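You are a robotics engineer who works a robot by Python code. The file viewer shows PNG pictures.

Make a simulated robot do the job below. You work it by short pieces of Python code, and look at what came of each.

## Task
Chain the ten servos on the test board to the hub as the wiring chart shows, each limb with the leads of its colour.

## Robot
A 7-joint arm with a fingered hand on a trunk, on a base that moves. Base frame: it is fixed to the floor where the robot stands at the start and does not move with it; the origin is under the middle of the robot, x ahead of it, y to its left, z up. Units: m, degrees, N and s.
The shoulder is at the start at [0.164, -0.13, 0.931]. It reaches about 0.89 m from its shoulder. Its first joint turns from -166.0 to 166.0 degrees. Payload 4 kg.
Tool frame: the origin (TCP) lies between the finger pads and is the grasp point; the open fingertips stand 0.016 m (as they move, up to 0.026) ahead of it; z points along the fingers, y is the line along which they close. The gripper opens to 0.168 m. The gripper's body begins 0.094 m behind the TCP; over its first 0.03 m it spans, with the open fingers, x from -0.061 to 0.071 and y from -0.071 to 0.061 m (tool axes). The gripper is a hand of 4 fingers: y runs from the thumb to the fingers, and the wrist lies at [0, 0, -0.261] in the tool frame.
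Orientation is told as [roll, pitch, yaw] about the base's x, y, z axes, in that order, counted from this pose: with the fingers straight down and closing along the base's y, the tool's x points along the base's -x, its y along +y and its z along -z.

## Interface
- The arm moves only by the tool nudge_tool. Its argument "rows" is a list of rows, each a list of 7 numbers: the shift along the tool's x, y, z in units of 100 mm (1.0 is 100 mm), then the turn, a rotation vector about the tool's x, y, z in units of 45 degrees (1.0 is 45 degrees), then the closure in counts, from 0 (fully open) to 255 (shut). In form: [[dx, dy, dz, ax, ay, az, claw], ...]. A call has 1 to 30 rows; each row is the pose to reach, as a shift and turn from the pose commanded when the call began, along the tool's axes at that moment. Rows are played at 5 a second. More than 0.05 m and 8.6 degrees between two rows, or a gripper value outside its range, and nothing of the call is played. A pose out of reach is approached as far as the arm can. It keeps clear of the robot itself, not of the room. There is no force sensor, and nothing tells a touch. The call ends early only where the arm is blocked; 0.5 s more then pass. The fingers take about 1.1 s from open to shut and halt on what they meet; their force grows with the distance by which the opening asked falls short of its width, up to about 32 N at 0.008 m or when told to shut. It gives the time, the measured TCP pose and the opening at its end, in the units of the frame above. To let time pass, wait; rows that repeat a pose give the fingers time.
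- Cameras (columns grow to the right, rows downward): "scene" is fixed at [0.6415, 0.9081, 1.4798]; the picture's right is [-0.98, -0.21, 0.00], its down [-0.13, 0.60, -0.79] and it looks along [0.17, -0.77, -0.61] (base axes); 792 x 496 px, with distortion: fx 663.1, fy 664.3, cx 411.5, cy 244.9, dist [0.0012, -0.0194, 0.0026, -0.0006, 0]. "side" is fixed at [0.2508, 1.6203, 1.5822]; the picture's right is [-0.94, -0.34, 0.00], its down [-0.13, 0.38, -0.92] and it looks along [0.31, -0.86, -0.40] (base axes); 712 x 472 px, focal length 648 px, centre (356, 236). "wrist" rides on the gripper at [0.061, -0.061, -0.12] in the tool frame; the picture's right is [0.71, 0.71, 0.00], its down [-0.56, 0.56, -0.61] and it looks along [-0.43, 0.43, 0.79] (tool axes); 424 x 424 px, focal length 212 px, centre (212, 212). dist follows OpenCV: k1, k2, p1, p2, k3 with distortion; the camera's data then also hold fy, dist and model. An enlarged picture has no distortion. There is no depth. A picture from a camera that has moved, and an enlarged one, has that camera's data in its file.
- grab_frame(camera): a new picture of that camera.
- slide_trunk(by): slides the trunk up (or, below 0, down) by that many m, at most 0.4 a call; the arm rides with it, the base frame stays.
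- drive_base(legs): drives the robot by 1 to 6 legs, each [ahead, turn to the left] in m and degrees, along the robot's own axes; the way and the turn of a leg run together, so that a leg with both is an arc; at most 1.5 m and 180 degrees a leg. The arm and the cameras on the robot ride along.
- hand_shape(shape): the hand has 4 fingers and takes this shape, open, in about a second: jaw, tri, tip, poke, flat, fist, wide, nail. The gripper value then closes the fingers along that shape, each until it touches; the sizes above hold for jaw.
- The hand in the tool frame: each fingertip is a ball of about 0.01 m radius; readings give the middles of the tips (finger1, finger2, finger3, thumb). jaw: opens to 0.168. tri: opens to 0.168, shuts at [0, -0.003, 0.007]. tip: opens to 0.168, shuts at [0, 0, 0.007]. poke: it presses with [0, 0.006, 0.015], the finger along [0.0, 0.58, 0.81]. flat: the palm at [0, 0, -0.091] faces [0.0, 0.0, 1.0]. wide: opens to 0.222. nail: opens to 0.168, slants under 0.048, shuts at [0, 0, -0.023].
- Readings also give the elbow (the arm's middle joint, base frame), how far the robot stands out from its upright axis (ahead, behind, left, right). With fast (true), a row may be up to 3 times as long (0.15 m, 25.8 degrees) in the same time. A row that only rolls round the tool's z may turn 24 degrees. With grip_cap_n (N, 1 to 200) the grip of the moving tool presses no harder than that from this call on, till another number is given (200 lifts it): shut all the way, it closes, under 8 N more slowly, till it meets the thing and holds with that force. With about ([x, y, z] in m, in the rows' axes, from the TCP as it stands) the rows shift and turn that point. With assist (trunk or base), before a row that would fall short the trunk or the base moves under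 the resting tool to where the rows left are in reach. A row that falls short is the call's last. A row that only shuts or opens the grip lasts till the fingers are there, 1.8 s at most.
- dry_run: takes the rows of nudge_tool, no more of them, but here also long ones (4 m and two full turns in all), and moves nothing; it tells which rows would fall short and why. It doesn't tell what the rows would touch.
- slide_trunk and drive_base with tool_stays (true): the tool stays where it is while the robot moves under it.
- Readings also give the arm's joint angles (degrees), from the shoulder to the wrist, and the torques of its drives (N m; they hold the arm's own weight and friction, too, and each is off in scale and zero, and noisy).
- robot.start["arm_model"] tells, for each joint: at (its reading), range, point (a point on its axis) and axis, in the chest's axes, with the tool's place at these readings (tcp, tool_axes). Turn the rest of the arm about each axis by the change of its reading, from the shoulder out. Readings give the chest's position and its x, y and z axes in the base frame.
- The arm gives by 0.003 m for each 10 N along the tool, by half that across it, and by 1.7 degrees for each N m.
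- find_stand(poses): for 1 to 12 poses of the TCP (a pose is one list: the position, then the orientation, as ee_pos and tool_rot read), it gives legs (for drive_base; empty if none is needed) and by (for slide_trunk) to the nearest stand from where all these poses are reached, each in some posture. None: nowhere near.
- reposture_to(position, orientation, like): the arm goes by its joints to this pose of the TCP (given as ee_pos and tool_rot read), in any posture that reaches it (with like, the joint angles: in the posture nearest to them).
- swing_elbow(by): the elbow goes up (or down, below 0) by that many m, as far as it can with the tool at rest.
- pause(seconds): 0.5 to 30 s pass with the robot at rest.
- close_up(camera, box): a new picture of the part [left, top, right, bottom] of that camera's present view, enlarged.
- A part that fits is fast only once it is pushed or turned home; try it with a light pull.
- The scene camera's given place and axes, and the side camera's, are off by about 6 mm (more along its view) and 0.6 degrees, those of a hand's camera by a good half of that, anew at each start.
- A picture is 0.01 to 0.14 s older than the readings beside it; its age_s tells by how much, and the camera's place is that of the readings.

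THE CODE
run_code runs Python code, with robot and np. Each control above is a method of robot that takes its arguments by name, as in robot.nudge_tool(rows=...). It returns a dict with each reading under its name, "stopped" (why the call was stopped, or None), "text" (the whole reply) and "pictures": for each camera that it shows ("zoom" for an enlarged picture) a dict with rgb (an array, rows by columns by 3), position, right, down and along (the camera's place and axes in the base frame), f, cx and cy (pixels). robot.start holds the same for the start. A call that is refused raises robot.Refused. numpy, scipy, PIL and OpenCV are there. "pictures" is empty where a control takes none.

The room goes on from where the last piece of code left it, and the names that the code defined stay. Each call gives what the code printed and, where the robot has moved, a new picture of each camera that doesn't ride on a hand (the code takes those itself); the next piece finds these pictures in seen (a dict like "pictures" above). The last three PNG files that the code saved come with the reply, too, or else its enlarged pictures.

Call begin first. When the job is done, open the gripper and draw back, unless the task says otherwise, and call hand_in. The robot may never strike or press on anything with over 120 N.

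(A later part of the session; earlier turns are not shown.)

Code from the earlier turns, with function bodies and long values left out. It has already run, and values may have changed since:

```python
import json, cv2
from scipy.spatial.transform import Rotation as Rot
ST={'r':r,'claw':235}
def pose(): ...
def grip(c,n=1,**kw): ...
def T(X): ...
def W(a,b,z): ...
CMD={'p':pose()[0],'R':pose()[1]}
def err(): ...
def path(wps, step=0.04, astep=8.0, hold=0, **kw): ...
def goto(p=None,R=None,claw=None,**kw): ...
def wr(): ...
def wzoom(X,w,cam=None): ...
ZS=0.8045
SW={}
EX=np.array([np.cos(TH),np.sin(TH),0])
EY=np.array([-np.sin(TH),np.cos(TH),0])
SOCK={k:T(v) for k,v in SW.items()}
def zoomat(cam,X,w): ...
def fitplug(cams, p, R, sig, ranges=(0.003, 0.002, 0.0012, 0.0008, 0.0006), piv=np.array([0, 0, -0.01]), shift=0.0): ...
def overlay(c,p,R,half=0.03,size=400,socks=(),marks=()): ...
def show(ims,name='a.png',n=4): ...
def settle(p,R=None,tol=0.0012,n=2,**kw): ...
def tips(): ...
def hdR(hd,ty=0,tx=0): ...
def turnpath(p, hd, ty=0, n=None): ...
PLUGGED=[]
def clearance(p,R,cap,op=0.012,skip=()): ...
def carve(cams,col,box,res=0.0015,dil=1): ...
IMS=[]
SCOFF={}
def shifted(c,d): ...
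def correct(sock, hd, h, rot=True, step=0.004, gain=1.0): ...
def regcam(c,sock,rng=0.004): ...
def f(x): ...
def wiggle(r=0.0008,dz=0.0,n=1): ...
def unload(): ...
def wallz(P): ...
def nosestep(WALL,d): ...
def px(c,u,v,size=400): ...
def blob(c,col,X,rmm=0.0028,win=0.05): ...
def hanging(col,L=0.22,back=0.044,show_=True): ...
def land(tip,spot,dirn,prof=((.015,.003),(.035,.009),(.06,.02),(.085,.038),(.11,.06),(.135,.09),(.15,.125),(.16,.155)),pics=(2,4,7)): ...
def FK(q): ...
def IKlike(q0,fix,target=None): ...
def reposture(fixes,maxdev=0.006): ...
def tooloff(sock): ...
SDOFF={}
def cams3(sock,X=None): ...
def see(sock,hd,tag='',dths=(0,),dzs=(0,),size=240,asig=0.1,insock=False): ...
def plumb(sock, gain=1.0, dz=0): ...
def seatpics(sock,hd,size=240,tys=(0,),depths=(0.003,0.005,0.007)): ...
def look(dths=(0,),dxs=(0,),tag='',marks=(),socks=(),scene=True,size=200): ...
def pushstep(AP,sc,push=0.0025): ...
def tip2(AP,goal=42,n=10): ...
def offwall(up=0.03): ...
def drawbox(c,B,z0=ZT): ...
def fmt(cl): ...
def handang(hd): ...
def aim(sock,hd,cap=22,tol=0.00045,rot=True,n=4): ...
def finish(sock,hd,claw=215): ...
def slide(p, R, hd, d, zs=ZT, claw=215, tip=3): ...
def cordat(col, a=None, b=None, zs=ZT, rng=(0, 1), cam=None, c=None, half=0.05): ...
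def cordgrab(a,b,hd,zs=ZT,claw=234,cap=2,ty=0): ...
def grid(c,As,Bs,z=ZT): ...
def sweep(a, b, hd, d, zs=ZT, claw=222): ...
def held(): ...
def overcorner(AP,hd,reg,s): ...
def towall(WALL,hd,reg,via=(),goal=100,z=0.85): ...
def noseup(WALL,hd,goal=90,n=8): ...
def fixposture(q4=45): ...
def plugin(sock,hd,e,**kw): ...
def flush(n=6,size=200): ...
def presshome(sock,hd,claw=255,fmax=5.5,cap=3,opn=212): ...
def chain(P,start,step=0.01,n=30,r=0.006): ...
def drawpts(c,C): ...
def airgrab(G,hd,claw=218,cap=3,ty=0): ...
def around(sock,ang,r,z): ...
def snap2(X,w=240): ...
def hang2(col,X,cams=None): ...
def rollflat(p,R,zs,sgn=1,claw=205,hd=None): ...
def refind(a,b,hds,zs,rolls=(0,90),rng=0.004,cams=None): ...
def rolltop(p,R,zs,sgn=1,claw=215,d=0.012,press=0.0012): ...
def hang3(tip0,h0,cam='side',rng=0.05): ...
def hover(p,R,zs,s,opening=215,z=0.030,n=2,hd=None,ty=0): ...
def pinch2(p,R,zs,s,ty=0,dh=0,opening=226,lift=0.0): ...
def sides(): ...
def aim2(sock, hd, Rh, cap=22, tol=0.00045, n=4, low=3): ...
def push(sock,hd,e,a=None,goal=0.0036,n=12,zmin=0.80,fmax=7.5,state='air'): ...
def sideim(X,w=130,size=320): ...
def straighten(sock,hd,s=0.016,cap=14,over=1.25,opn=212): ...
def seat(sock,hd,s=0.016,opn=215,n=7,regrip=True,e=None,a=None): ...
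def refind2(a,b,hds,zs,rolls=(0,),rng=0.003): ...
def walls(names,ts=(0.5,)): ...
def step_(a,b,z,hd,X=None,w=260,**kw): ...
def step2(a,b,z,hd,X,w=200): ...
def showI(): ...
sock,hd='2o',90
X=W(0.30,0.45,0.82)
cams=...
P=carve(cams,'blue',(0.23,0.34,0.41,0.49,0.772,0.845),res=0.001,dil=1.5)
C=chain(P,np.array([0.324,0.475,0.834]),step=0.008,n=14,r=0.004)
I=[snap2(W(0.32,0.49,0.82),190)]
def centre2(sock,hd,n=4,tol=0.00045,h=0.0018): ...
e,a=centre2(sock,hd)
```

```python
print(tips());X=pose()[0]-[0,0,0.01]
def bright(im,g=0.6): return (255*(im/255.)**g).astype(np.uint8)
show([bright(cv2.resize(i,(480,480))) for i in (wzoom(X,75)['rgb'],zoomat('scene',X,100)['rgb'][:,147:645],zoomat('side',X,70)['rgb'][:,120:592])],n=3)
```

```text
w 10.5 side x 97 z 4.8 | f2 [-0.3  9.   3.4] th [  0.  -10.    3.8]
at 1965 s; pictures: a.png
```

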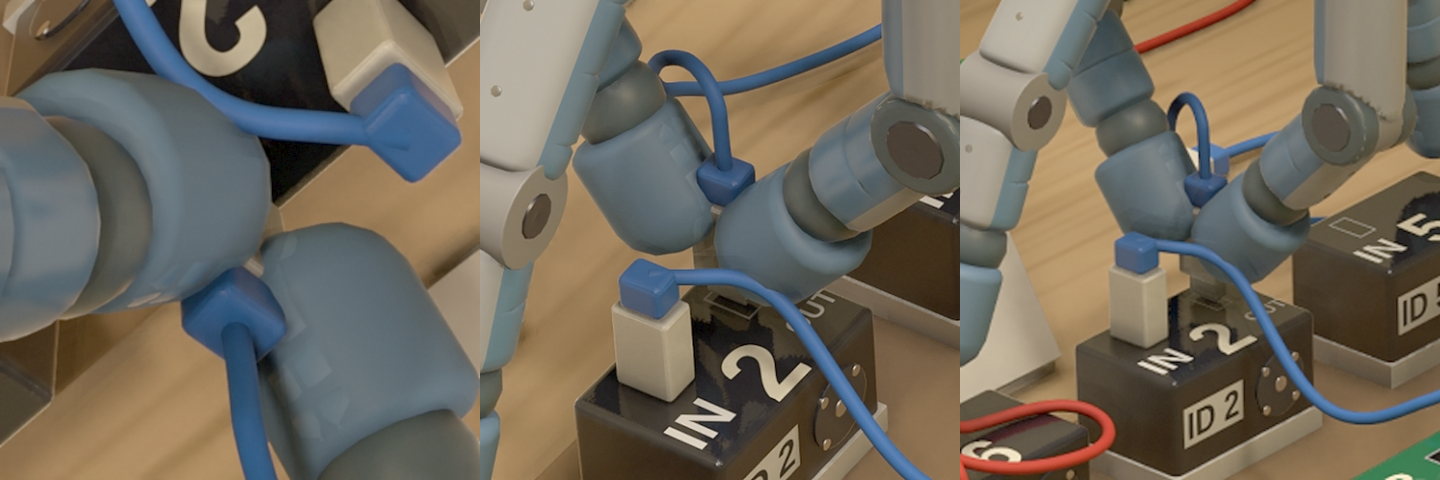

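```python
try: e,a=push(sock,hd,e,a,n=9)
finally: flush(8)
print(np.round(err(),1),tips());show(snap2(W(0.324,0.555,0.83),110),'b.png')
```

```text
down tip [-0.7  0.7 -0.1] ang [-0.2  0.3 -1. ] | piv 94 s 12.0 off 0.7 [33, 54, 62] errz 1.6 w 10.6 
push tip [-0.2  0.4 -1.4] ang [ 0.1 -0.3 -0.8] | piv 95 s 13.4 off 1.5 [36, 55, 61] errz 3.5 w 10.7 
push tip [-0.4  0.5 -1.5] ang [-0.7  0.5 -0.7] | piv 94 s 12.5 off 1.1 [38, 56, 52] errz 3.8 w 10.7 
push tip [-0.9  0.8 -1.8] ang [ 0.9 -2.2 -1. ] | piv 97 s 12.5 off 1.3 [39, 50, 56] errz 3.5 w 10.7 
push tip [-0.4  0.3 -3. ] ang [ 0.2  0.3 -1.3] | piv 94 s 14.0 off 1.9 [36, 54, 63] errz 5.5 w 10.5 
push tip [-0.3  0.2 -4.9] ang [-0.  -0.2 -1.5] | piv 95 s 13.1 off 1.5 [37, 48, 55] errz 4.0 w 10.5 
z 0.8249 front [97.  5.] rear [-98.   5.]
[ 0.9  1.8  4.  -0.1  0.3  0.1] w 10.5 side x 97 z 5.3 | f2 [-0.3  9.   3.4] th [  0.  -10.    3.8]
at 1977 s; pictures: scene, side, a.png, b.png
```

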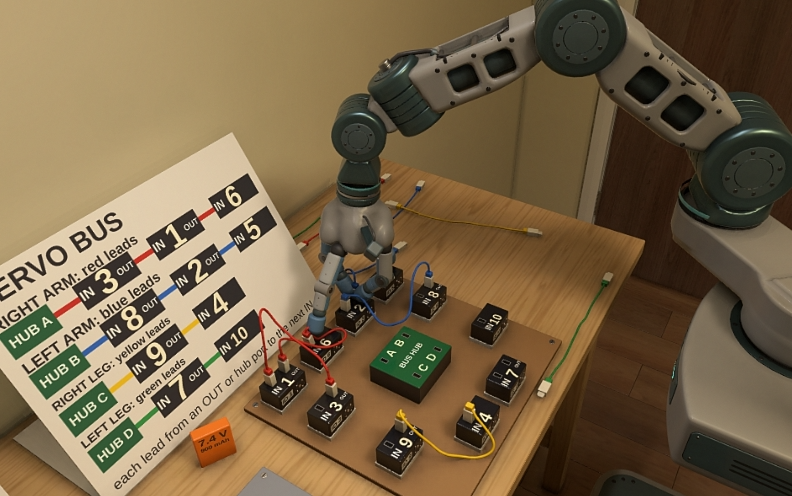

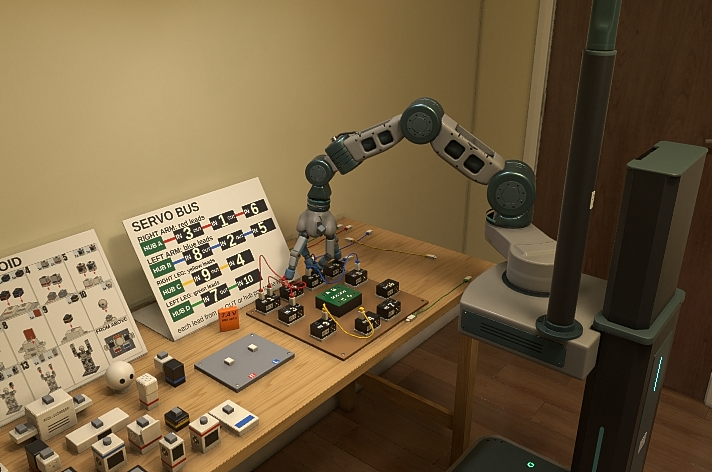

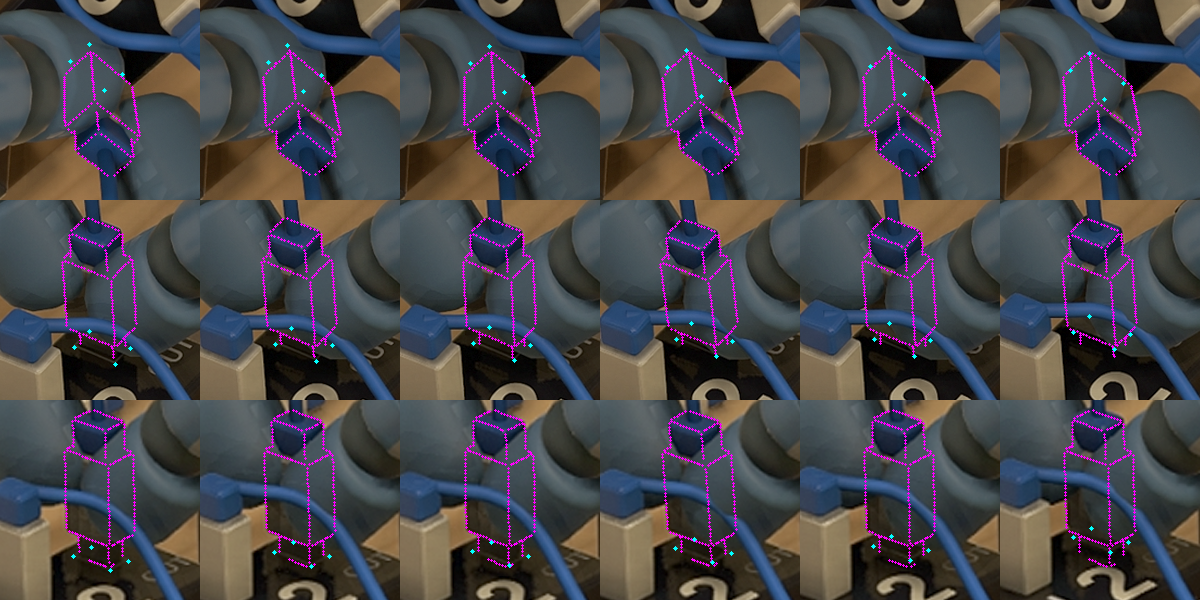

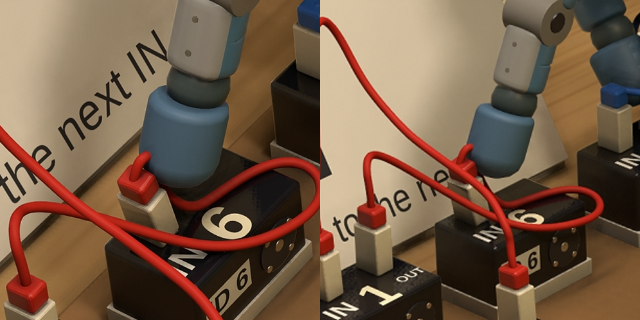

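```python
unload()
def check(sock,hd=90,cams=('scene','side'),tys=(0,-6,6),txs=(0,),size=260):
    X=SW[sock]+[0,0,0.012];cs=[]
    if 'wrist' in cams:
        c0=wr();dw=regcam(wzoom(SW[sock],150,c0),sock);cs.append(shifted(wzoom(X,90,c0),dw if dw is not None else np.zeros(3)))
    if 'scene' in cams:
        c=zoomat('scene',X,125);d=regcam(c,sock,0.003);cs.append(shifted(c,d if (d is not None and ST['regv']>0.25) else SCOFF.get(sock,np.zeros(3))))
    if 'side' in cams:
        c=zoomat('side',X,100);d=regcam(c,sock,0.003);cs.append(shifted(c,d if (d is not None and ST['regv']>0.2) else SDOFF.get(sock,np.zeros(3))))
    best=None
    for ty in tys:
        for tx in txs:
            for dp in (0.004,0.0065):
                R=hdR(hd,ty,tx);p=SW[sock]-[0,0,dp]-R[:,2]*0.007
                o=fitplug(cs,p,R,[0.0008,0.0008,0.002,0.1,0.1,0.05],ranges=(0.0018,0.0012,0.0008,0.0006),shift=0.0004,piv=np.array([0,0,0.007]))
                if best is None or sum(o[2])>sum(best[2]): best=o
    p,R,q,x=best;e=T(p+R[:,2]*0.007)-SOCK[sock];top=-R[:,2]
    print(sock,'tip',np.round(e*1000,1),'top leans a %.1f b %.1f deg'%(np.degrees(top@EX),np.degrees(top@EY)),q)
    IMS.append([overlay(c,p,R,size=size,half=0.022,socks=[sock]) for c in cs]);return e,p,R
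IMS.clear();check('6i',tys=(0,-8,-16,8));check('2i');flush(2,330)
```

```text
6i tip [-0.3 -0.5 -5.8] top leans a -0.7 b 13.3 deg [112, 85]
2i tip [ 0.   0.1 -7. ] top leans a 0.3 b -0.9 deg [117, 112]
at 1978 s; pictures: scene, side, a.png
```

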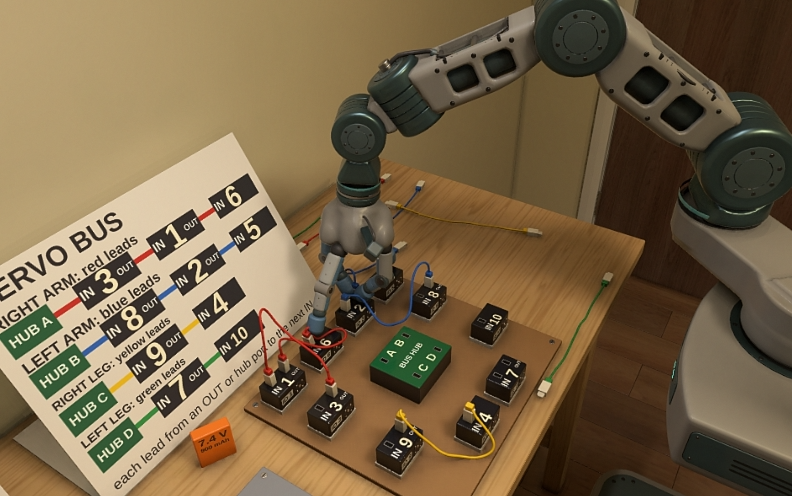

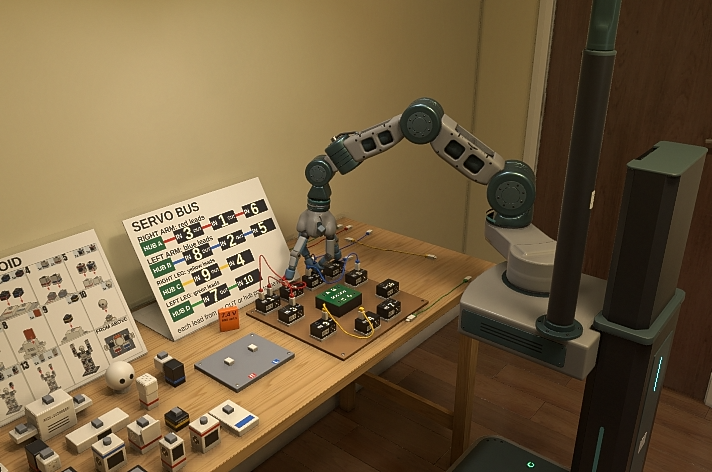

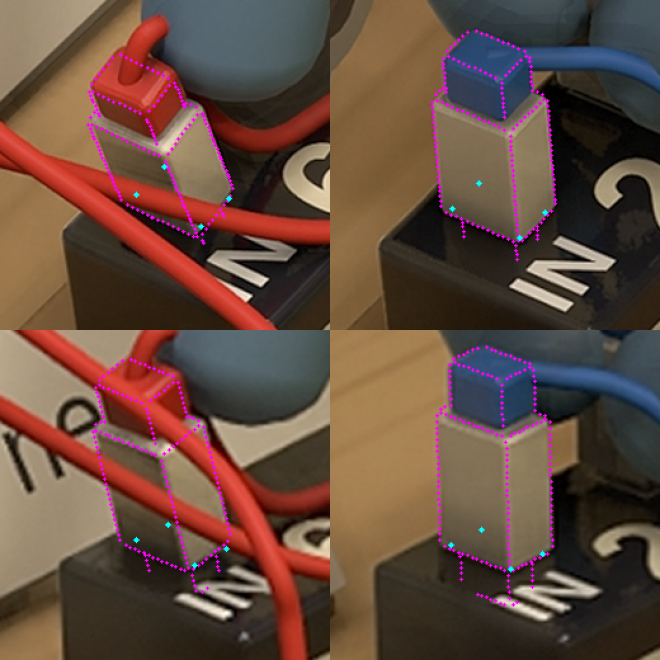

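```python
grip(255,3,grip_cap_n=8);print(sides())
Rz=Rot.from_euler('z',-16.5,degrees=True).as_matrix()
ax=SW[sock].copy();ax[2]=CMD['p'][2]
for k in (0.5,0.5):
    Q=Rot.from_euler('z',-16.5*k,degrees=True).as_matrix()
    goto(ax+Q@(CMD['p']-ax),Q@CMD['R'],astep=2.5,hold=1);print(np.round(err(),1),sides(),tips())
IMS.clear();check('6i',tys=(0,-8,-16,8));check('2o');flush(2,330)
```

```text
front [97.  5.] rear [-98.   5.]
[ 0.3  1.5  0.9 -0.3  0.1 -0.4] front [98.  5.] rear [-98.   5.] w 9.6 side x 98 z 5.3 | f2 [0.3 9.8 3.2] th [  0.1 -11.6   4.7]
[-0.6  0.7  0.7  0.   0.3 -0.6] front [98.  5.] rear [-98.   5.] w 9.9 side x 98 z 5.3 | f2 [-0.6  9.6  4.9] th [  0.1 -11.6   4.7]
6i tip [-0.3 -0.1 -5.7] top leans a 9.2 b 3.3 deg [105, 85]
2o tip [-0.3  0.2 -5.1] top leans a -1.9 b -1.9 deg [53, 53]
at 1981 s; pictures: scene, side, a.png
```

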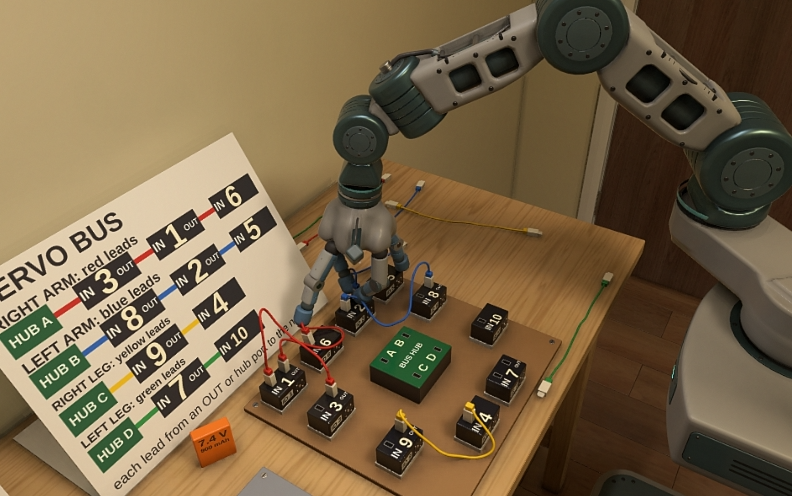

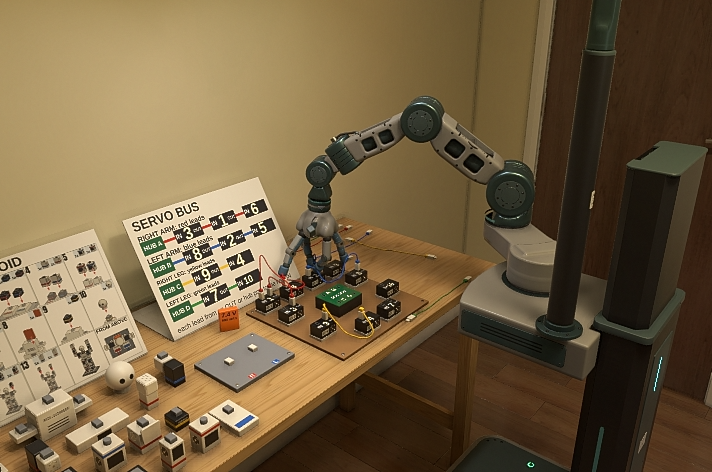

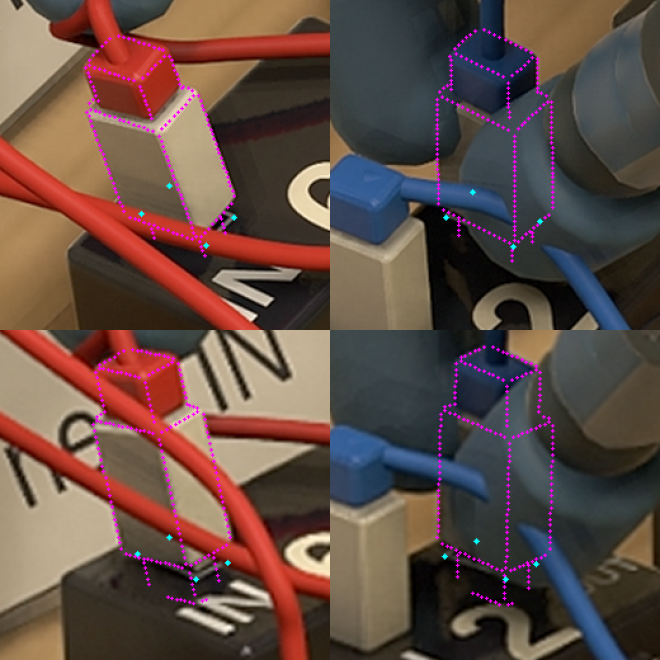

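```python
X=W(0.335,0.55,0.83)
show([cv2.resize(i,(440,440)) for i in (wzoom(X,150)['rgb'],zoomat('scene',X,125)['rgb'][:,147:645],zoomat('side',X,90)['rgb'][:,120:592])],n=3)
```

```text
at 1981 s; pictures: a.png
```

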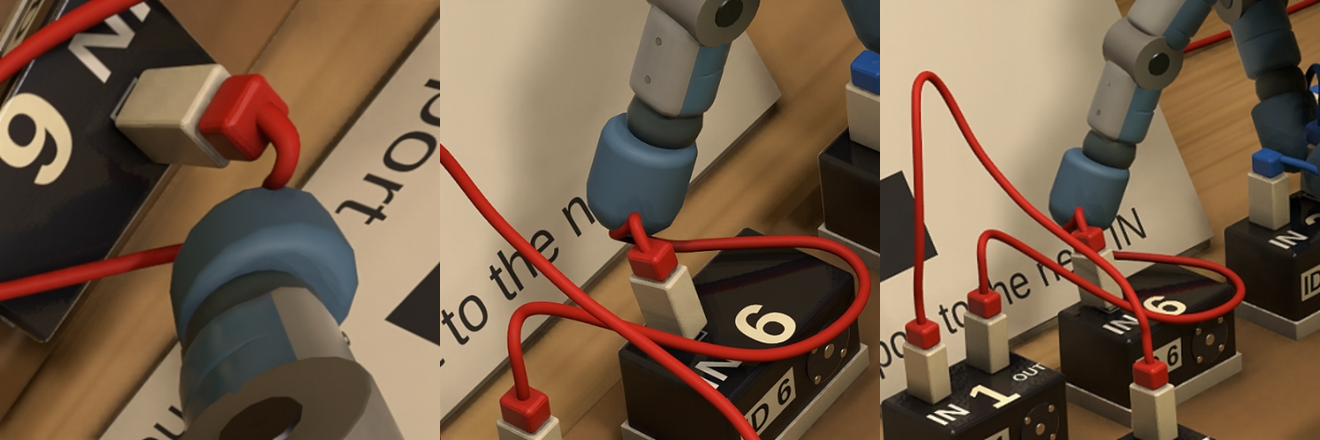

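```python
grip(255,3,grip_cap_n=3);print(sides());grip(236,2,grip_cap_n=1);grip(218,1);goto(CMD['p']+[0,0,0.022],step=0.006,hold=1)
IMS.clear();check('6i',tys=(0,-8,8),txs=(0,8,-8),cams=('wrist','scene','side'));check('2o',cams=('wrist','scene','side'));check('2i',cams=('wrist','scene','side'));flush(3,280)
```

```text
front [103.   1.] rear [-106.   -0.]
6i tip [-0.9 -0.2 -4.9] top leans a 12.8 b 6.0 deg [105, 108, 102]
2o tip [ 0.  -0.  -6.5] top leans a -0.5 b -2.4 deg [90, 83, 65]
2i tip [-0.4  0.3 -6.8] top leans a 0.3 b -0.8 deg [91, 114, 106]
at 1986 s; pictures: scene, side, a.png
```

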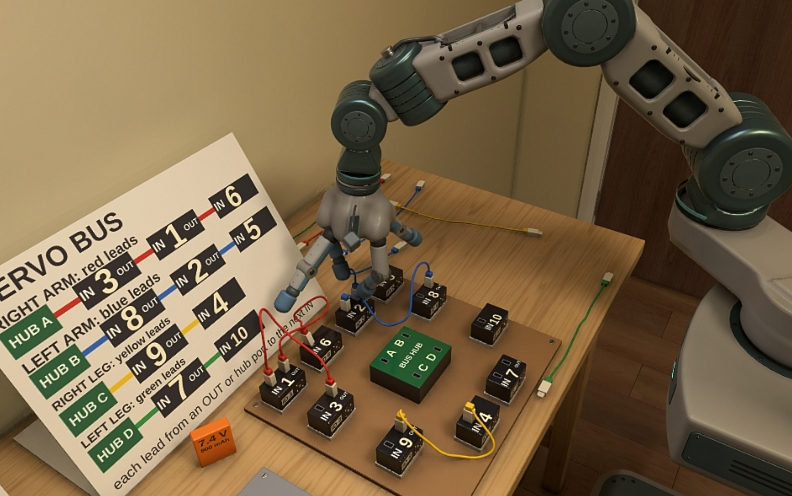

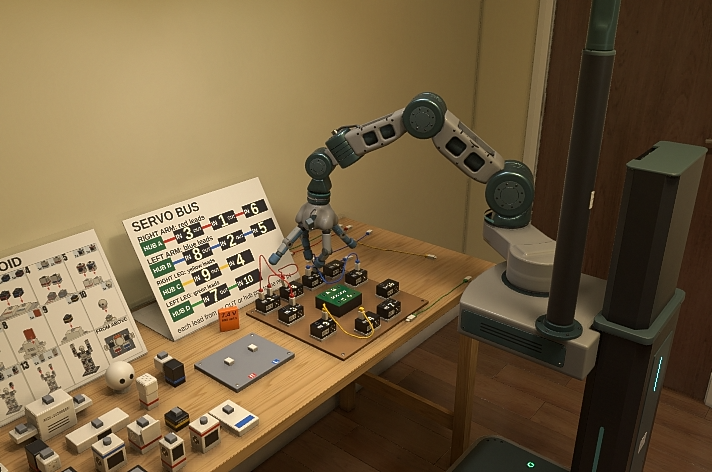

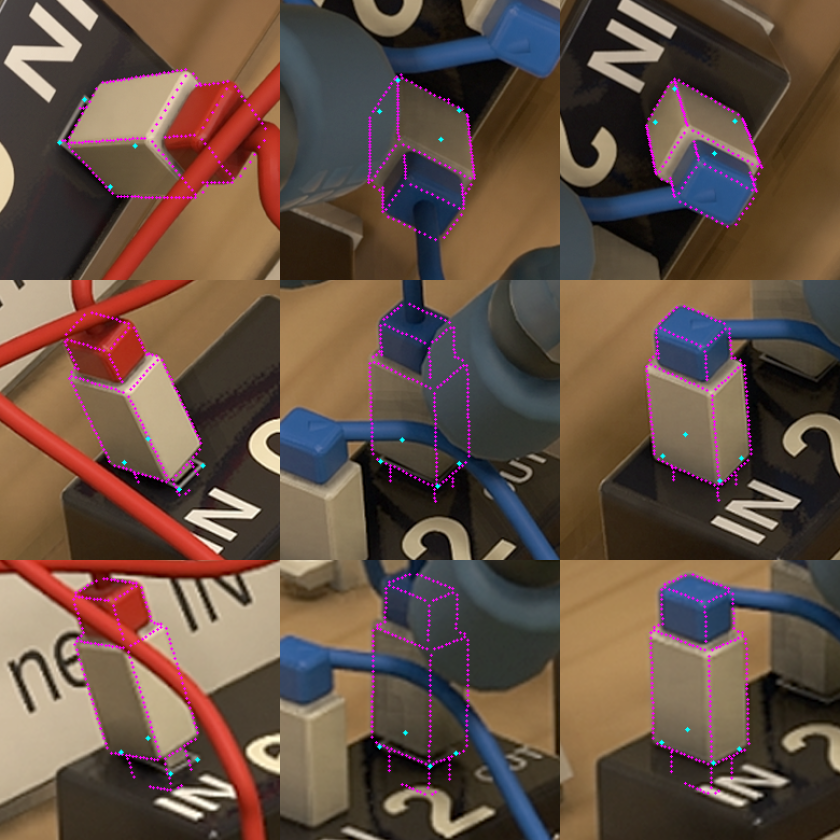

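```python
X=W(0.335,0.565,0.85)
show([cv2.resize(i,(520,520)) for i in (wzoom(X,190)['rgb'],zoomat('scene',X,150)['rgb'][:,147:645],zoomat('side',X,110)['rgb'][:,120:592])],n=3)
r=ST['r'];print([k for k in r.keys()]);print(sides(),np.round(err(),1))
```

```text
['stopped', 'text', 'time', 'ee_pos', 'tool_rot', 'grip_width', 'shape', 'fingertips', 'joint angles', 'joint torques', 'elbow', "joints allow a turn about the tool's z of", 'trunk travel left (down, up)', 'robot x, y, heading', 'stands out', 'chest position', 'chest axes', 'pictures']
front [124. -13.] rear [-124.  -13.] [ 0.6 -0.  -1.1 -0.2  0.1  0.2]
at 1986 s; pictures: a.png
```

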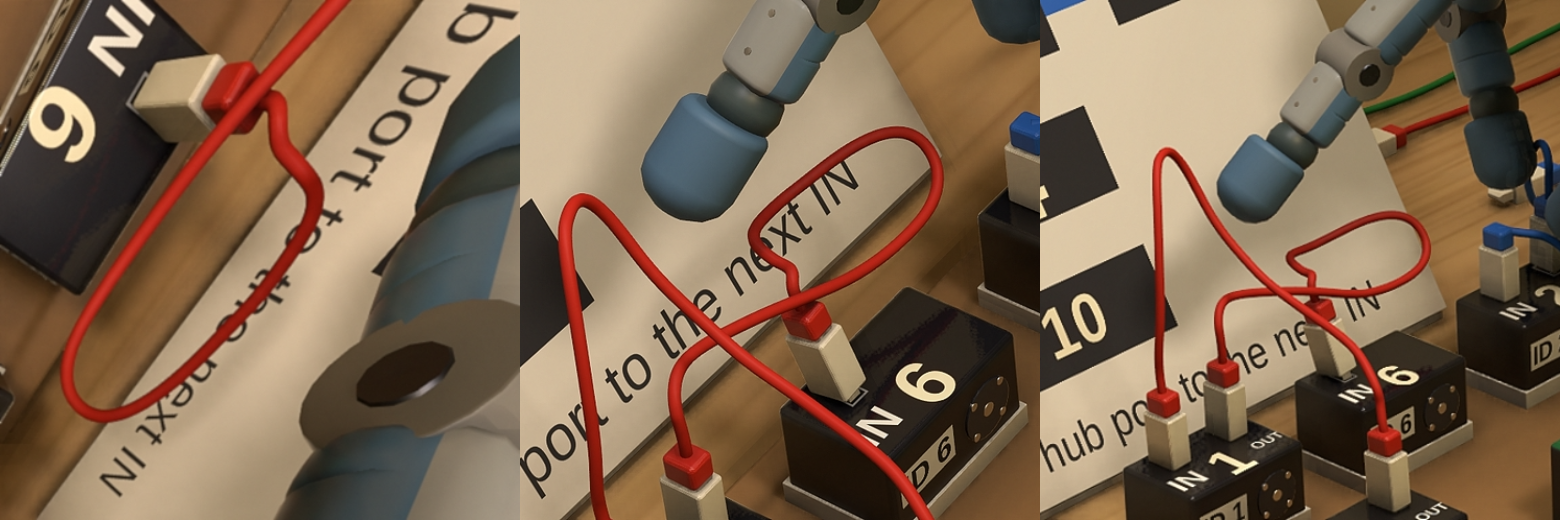

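```python
if '2o' not in PLUGGED: PLUGGED.append('2o')
goto(CMD['p']+[0,0,0.085],claw=205,step=0.012);ST['hd']=76
path(turnpath(SW['6i']+[0,0,0.13],105),hold=1)
for h_ in (100,105,110):
  for cap in (1,25): print(h_,cap,fmt(clearance(SW['6i']+[0,0,0.022],hdR(h_),cap,skip=('plug6i',))))
X=W(0.31,0.59,0.86);c0=wr()
cams=[wzoom(X,330,c0),shifted(zoomat('scene',X,230),SCOFF['6i']),shifted(zoomat('side',X,160),SDOFF['6i'])]
P=carve(cams,'red',(0.23,0.38,0.48,0.68,0.80,0.94),res=0.0015,dil=1.5)
C=chain(P,np.array([0.324,0.642,0.845]),step=0.012,n=22,r=0.005);print(np.round(C,3))
show([drawpts(c,C) for c in cams],n=3)
```

```text
100 1 {'rear': (3.2, 'plug2o'), 'pinch': (6.5, 's6'), 'front': (17.4, 'plug1i')}
100 25 {'rear': (-2.0, 'plug2i'), 'pinch': (6.5, 's6'), 'front': (-2.6, 'plug1i')}
105 1 {'rear': (12.9, 'plug2o'), 'pinch': (6.5, 's6'), 'front': (21.1, 'plug1i')}
105 25 {'rear': (5.6, 'plug2i'), 'pinch': (6.5, 's6'), 'front': (4.8, 'plug1i')}
110 1 {'rear': (22.6, 'plug2o'), 'pinch': (6.5, 's6'), 'front': (26.3, 'plug1i')}
110 25 {'rear': (13.2, 'plug2i'), 'pinch': (6.5, 's6'), 'front': (8.9, 's1')}
[[0.325 0.642 0.845]
 [0.322 0.644 0.859]
 [0.322 0.644 0.871]
 [0.322 0.643 0.885]
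 [0.323 0.641 0.895]
 [0.319 0.632 0.921]]
at 1990 s; pictures: scene, side, a.png
```

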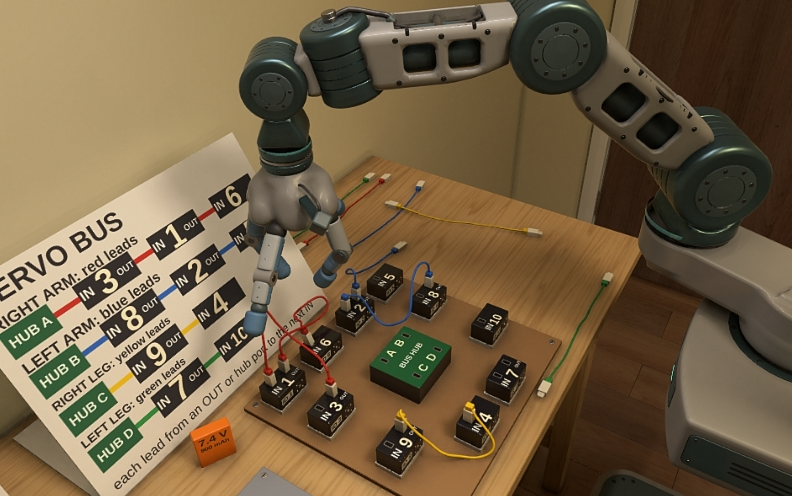

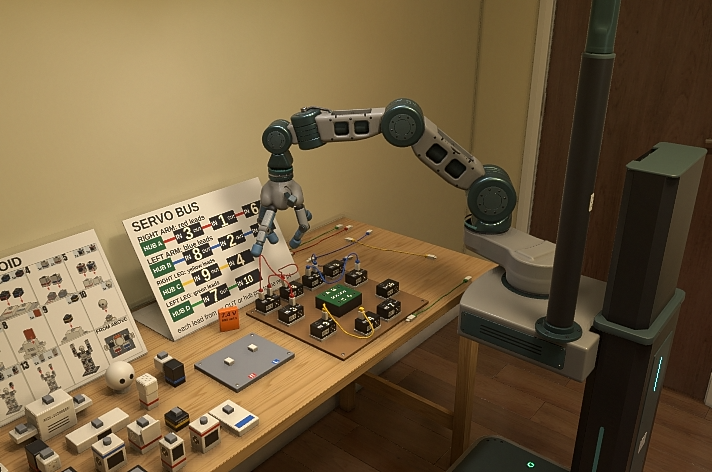

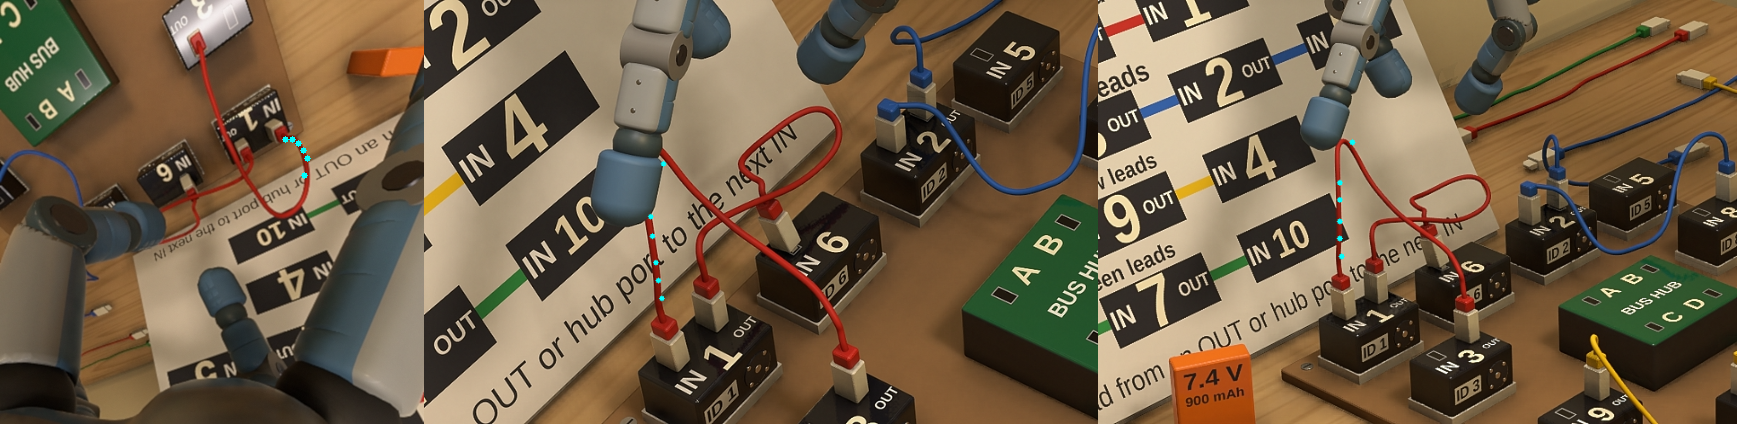

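```python
sock='6i';Rg=hdR(106);ST['hd']=106;I=[];X=W(0.32,0.575,0.85)
G=SW[sock]+0.004*EX+0.0015*EY
settle(G+[0,0,0.07],Rg,claw=207,step=0.01,grip_cap_n=1);I.append(snap2(X,210))
goto(G+[0,0,0.045],step=0.006,hold=1);I.append(snap2(X,210))
settle(G+[0,0,0.0245],step=0.005,tol=0.001);I.append(snap2(X,210))
show([i[0] for i in I]+[i[1] for i in I],'b.png',n=3)
IMS.clear();check('6i',tys=(0,-8,8),txs=(0,10,-10),cams=('wrist','scene','side'));flush(1,300)
```

```text
6i tip [-1.1  0.1 -5. ] top leans a 13.9 b 4.9 deg [98, 133, 103]
at 1996 s; pictures: scene, side, b.png, a.png
```

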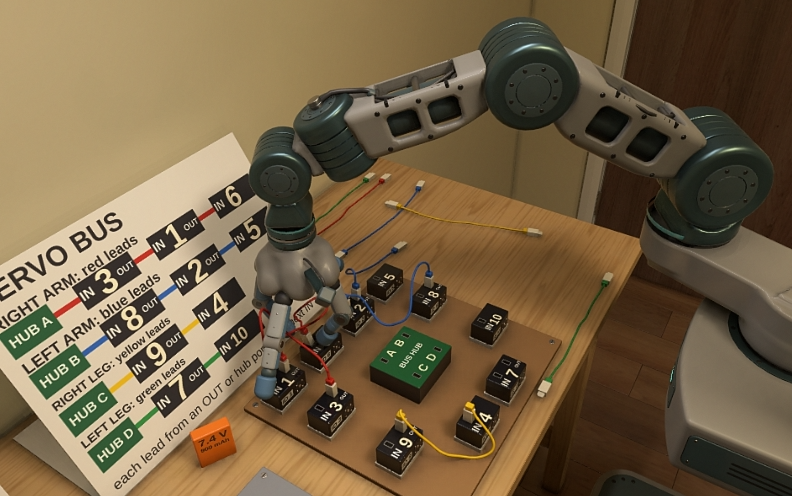

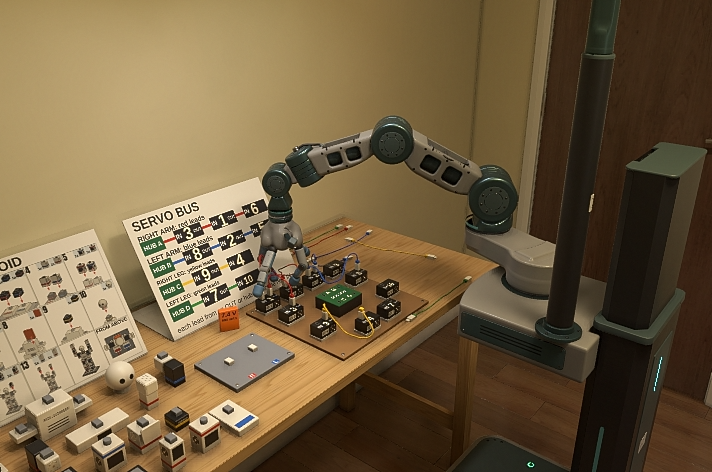

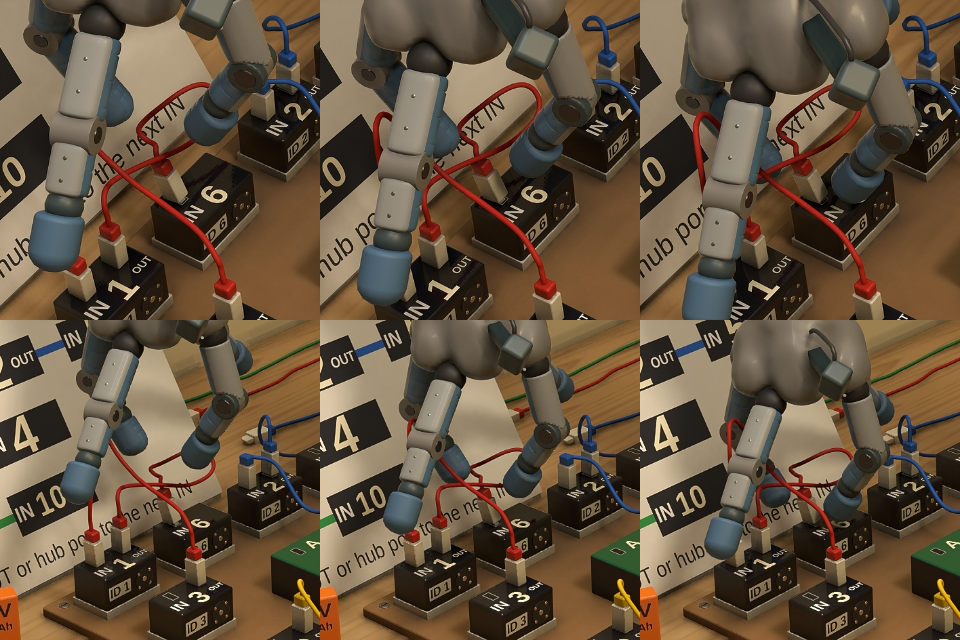

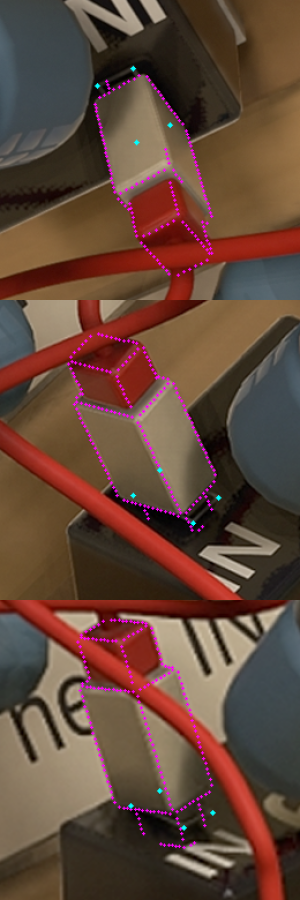

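```python
goto(CMD['p']-[0,0,0.0015],hold=1)
grip(236,2,grip_cap_n=1);grip(255,3,grip_cap_n=2);grip(255,3,grip_cap_n=4);print(tips())
def upright(sock,n=3,tol=1.8,gain=1.1):
    for i in range(n):
        e,p,R=check(sock,tys=(0,-5,5),txs=(0,6,-6),cams=('wrist','scene','side'),size=220);top=-R[:,2]*[1,1,0]
        if np.degrees(np.linalg.norm(top))<tol: break
        L=pose()[0][2]-0.005-ZS+0.003
        goto(CMD['p']-np.clip(top*L*gain,-0.003,0.003),step=0.001,hold=1)
    return e,p,R
IMS.clear();e,p,R=upright(sock,n=4);flush(4,240);print(np.round(err(),1),sides())
```

```text
w 13.6 side x 109 z -0.6 | f2 [ 0.1 16.3  6.2] th [  0.1 -14.6   5.8]
6i tip [-0.8 -0.1 -4.9] top leans a 12.4 b 5.2 deg [73, 88, 107]
6i tip [-0.9  0.2 -4.9] top leans a 8.8 b 2.5 deg [77, 96, 100]
6i tip [-0.8  0.5 -4.9] top leans a 2.5 b -0.3 deg [85, 77, 96]
6i tip [-0.5  0.2 -4.8] top leans a -3.3 b 1.3 deg [81, 89, 97]
[-0.2  1.9  0.5 -0.  -0.1 -0.2] front [108.   1.] rear [-107.   -0.]
at 2004 s; pictures: scene, side, a.png
```

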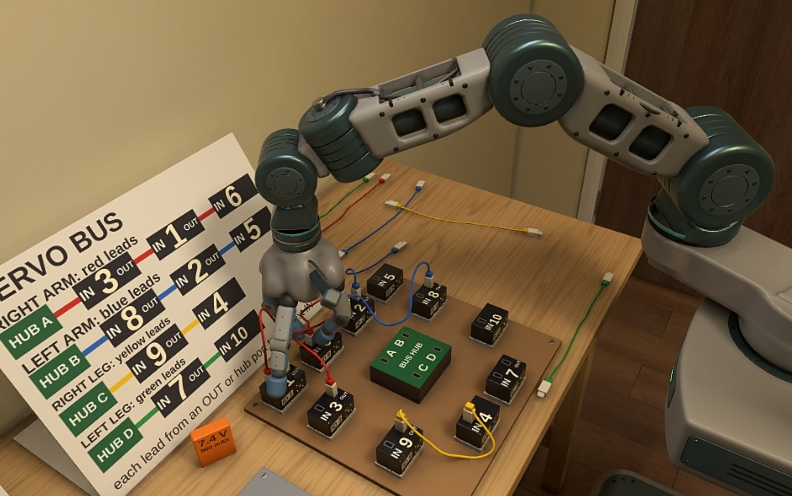

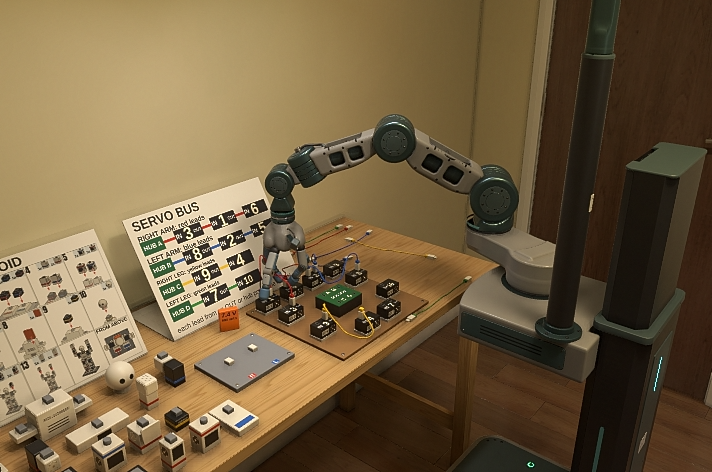

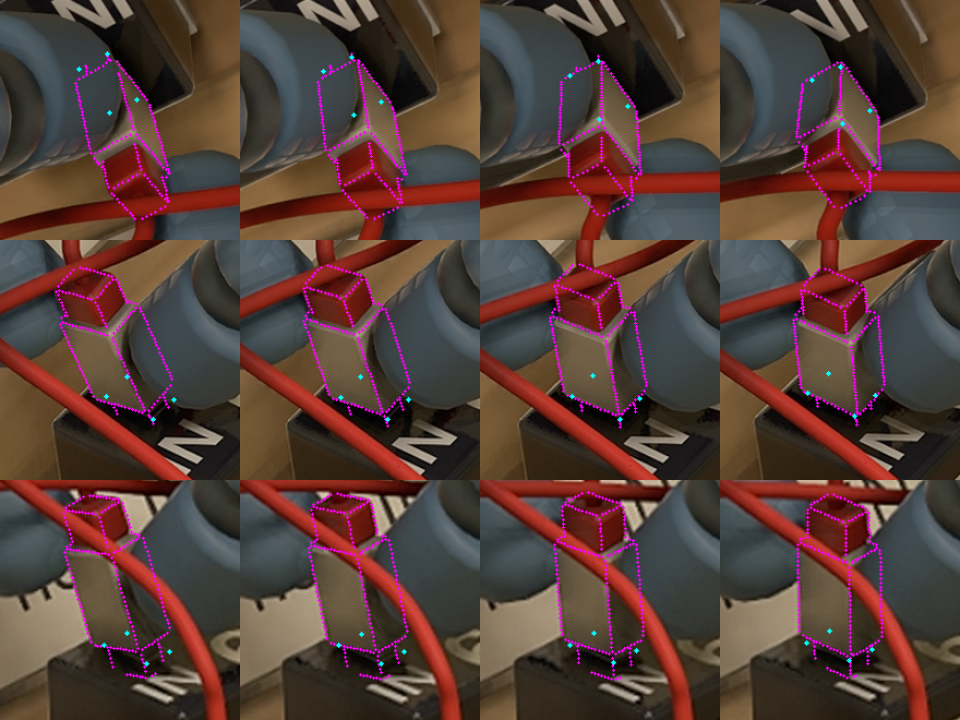

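```python
def drive(sock,n=8,cap=20,goal=0.0066,fmax=7):
    grip(255,4,grip_cap_n=cap)
    for i in range(n):
        e,p,R=check(sock,tys=(0,),txs=(0,4,-4),cams=('wrist','scene','side'),size=220);top=-R[:,2]*[1,1,0];ez=err()[2];print('     errz %.1f z %.4f w %.1f'%(ez,pose()[0][2],ST['r']['grip_width']*1000))
        if (e[2]<-goal and ez>2.5) or ez>fmax or pose()[0][2]<ZS+0.013: break
        if np.degrees(np.linalg.norm(top))>1.5: goto(CMD['p']-np.clip(top*(pose()[0][2]-0.002-ZS)*0.8,-0.0012,0.0012),step=0.001)
        wiggle(0.0005,0.002 if ez<3 else 0.0013)
    return e
IMS.clear();e=drive(sock);flush(6,220)
```

```text
6i tip [-0.7  0.6 -4.9] top leans a 1.2 b -2.4 deg [69, 91, 96]
     errz 1.4 z 0.8289 w 14.1
6i tip [-0.3  0.3 -6. ] top leans a 0.3 b 0.6 deg [73, 93, 92]
     errz 2.1 z 0.8276 w 14.2
6i tip [-0.2  0.3 -6.1] top leans a 1.0 b 1.0 deg [62, 84, 88]
     errz 3.6 z 0.8271 w 14.0
6i tip [-0.2  0.3 -5.9] top leans a -1.0 b 1.2 deg [69, 82, 86]
     errz 3.2 z 0.8254 w 15.1
6i tip [-0.2  0.2 -6.4] top leans a -1.1 b 0.7 deg [72, 83, 99]
     errz 4.1 z 0.8250 w 15.1
6i tip [-0.3  0.3 -6.6] top leans a -0.8 b 0.1 deg [72, 82, 98]
     errz 5.0 z 0.8246 w 15.0
6i tip [-0.3  0.4 -6.5] top leans a 0.6 b -0.6 deg [74, 90, 94]
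     errz 6.2 z 0.8245 w 15.0
6i tip [-0.3  0.4 -6.9] top leans a 2.0 b -1.0 deg [75, 88, 99]
     errz 7.1 z 0.8241 w 15.1
at 2018 s; pictures: scene, side, a.png
```

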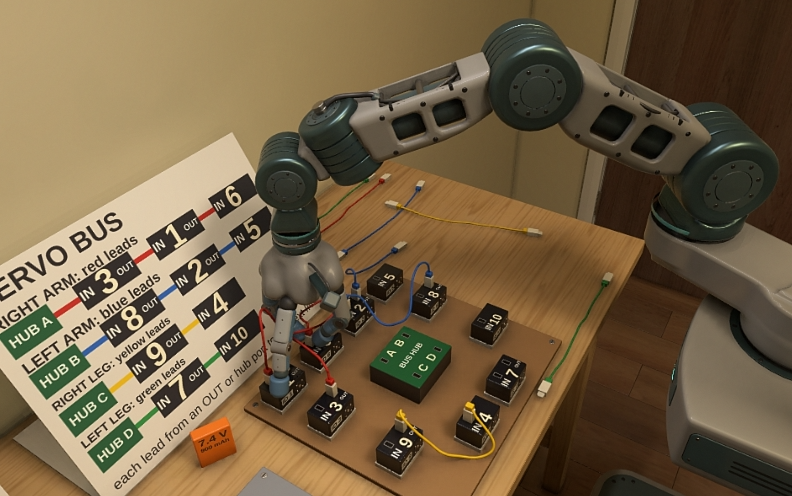

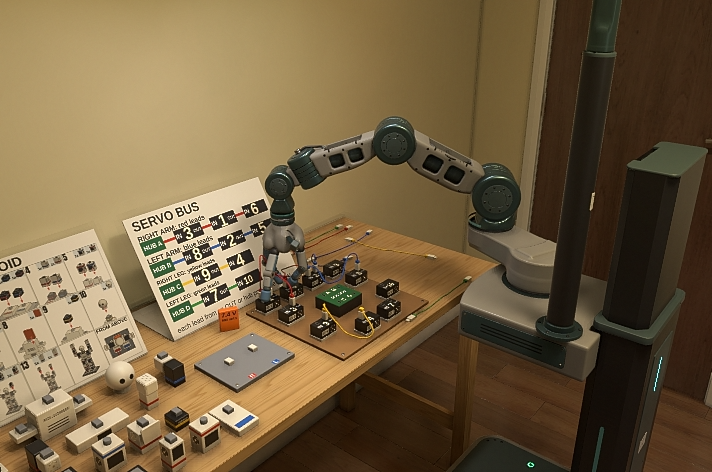

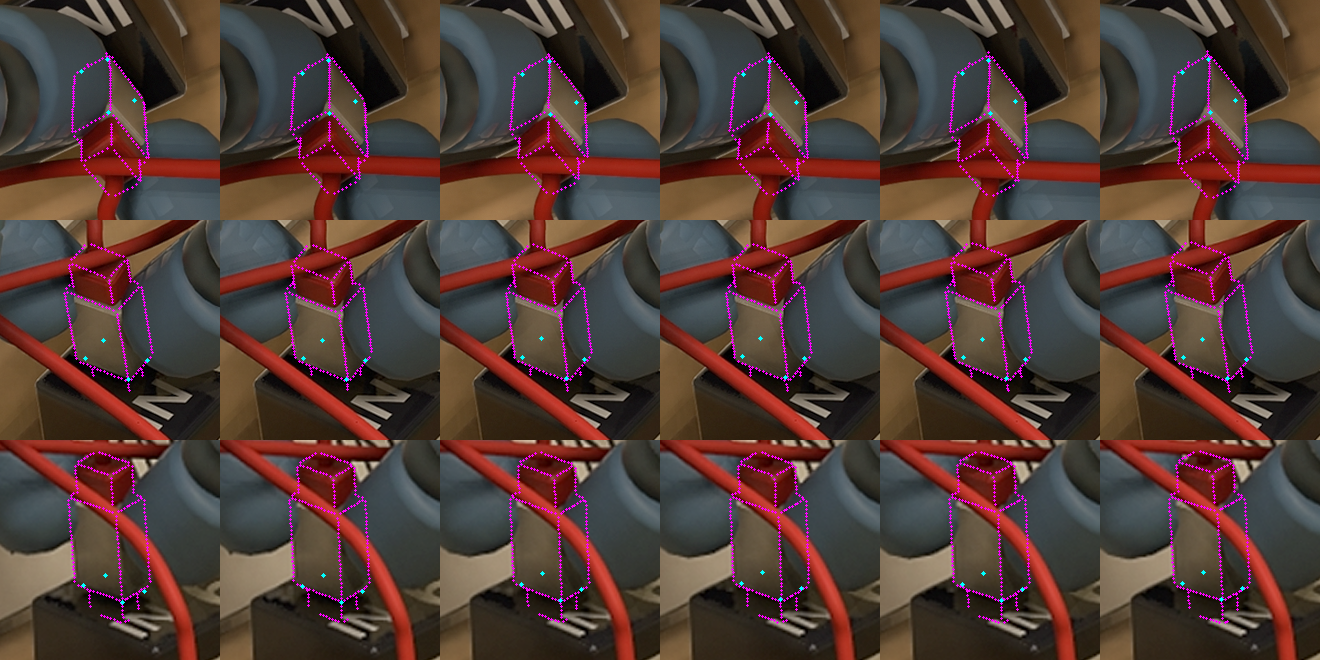

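```python
unload();grip(236,2,grip_cap_n=1);grip(205,2);I=[]
goto(CMD['p']+[0,0,0.03],step=0.005,hold=1);I.append(snap2(X,210))
goto(CMD['p']+[0,0,0.04],step=0.008,hold=1);I.append(snap2(X,210))
goto(CMD['p']+[0,0,0.06],step=0.015,hold=1)
path(turnpath(W(0.2,0.3,0.97),90),hold=1)
show([i[0] for i in I]+[i[1] for i in I],'b.png',n=4)
IMS.clear()
for k in PLUGGED: check(k)
flush(9,170)
```

```text
8o tip [ 0.3 -0.3 -6.3] top leans a -1.9 b 3.5 deg [147, 88]
2i tip [-0.1  0.3 -6.7] top leans a -0.1 b -0.2 deg [112, 112]
6i tip [-0.2  0.2 -7.1] top leans a 2.1 b -1.7 deg [131, 106]
1o tip [ 0.1  0.1 -7. ] top leans a 1.2 b -1.2 deg [111, 127]
3o tip [-0.2  0.1 -6.7] top leans a 3.0 b -0.6 deg [107, 113]
1i tip [-0.   0.1 -6.9] top leans a 0.9 b 2.0 deg [114, 111]
9o tip [-0.1 -0.3 -6.6] top leans a -1.3 b 2.3 deg [109, 103]
4i tip [-0.1  0.2 -6.9] top leans a 0.0 b -0.8 deg [137, 108]
2o tip [-0.1  0.3 -4.9] top leans a -1.2 b -1.4 deg [103, 114]
at 2028 s; pictures: scene, side, b.png, a.png
```

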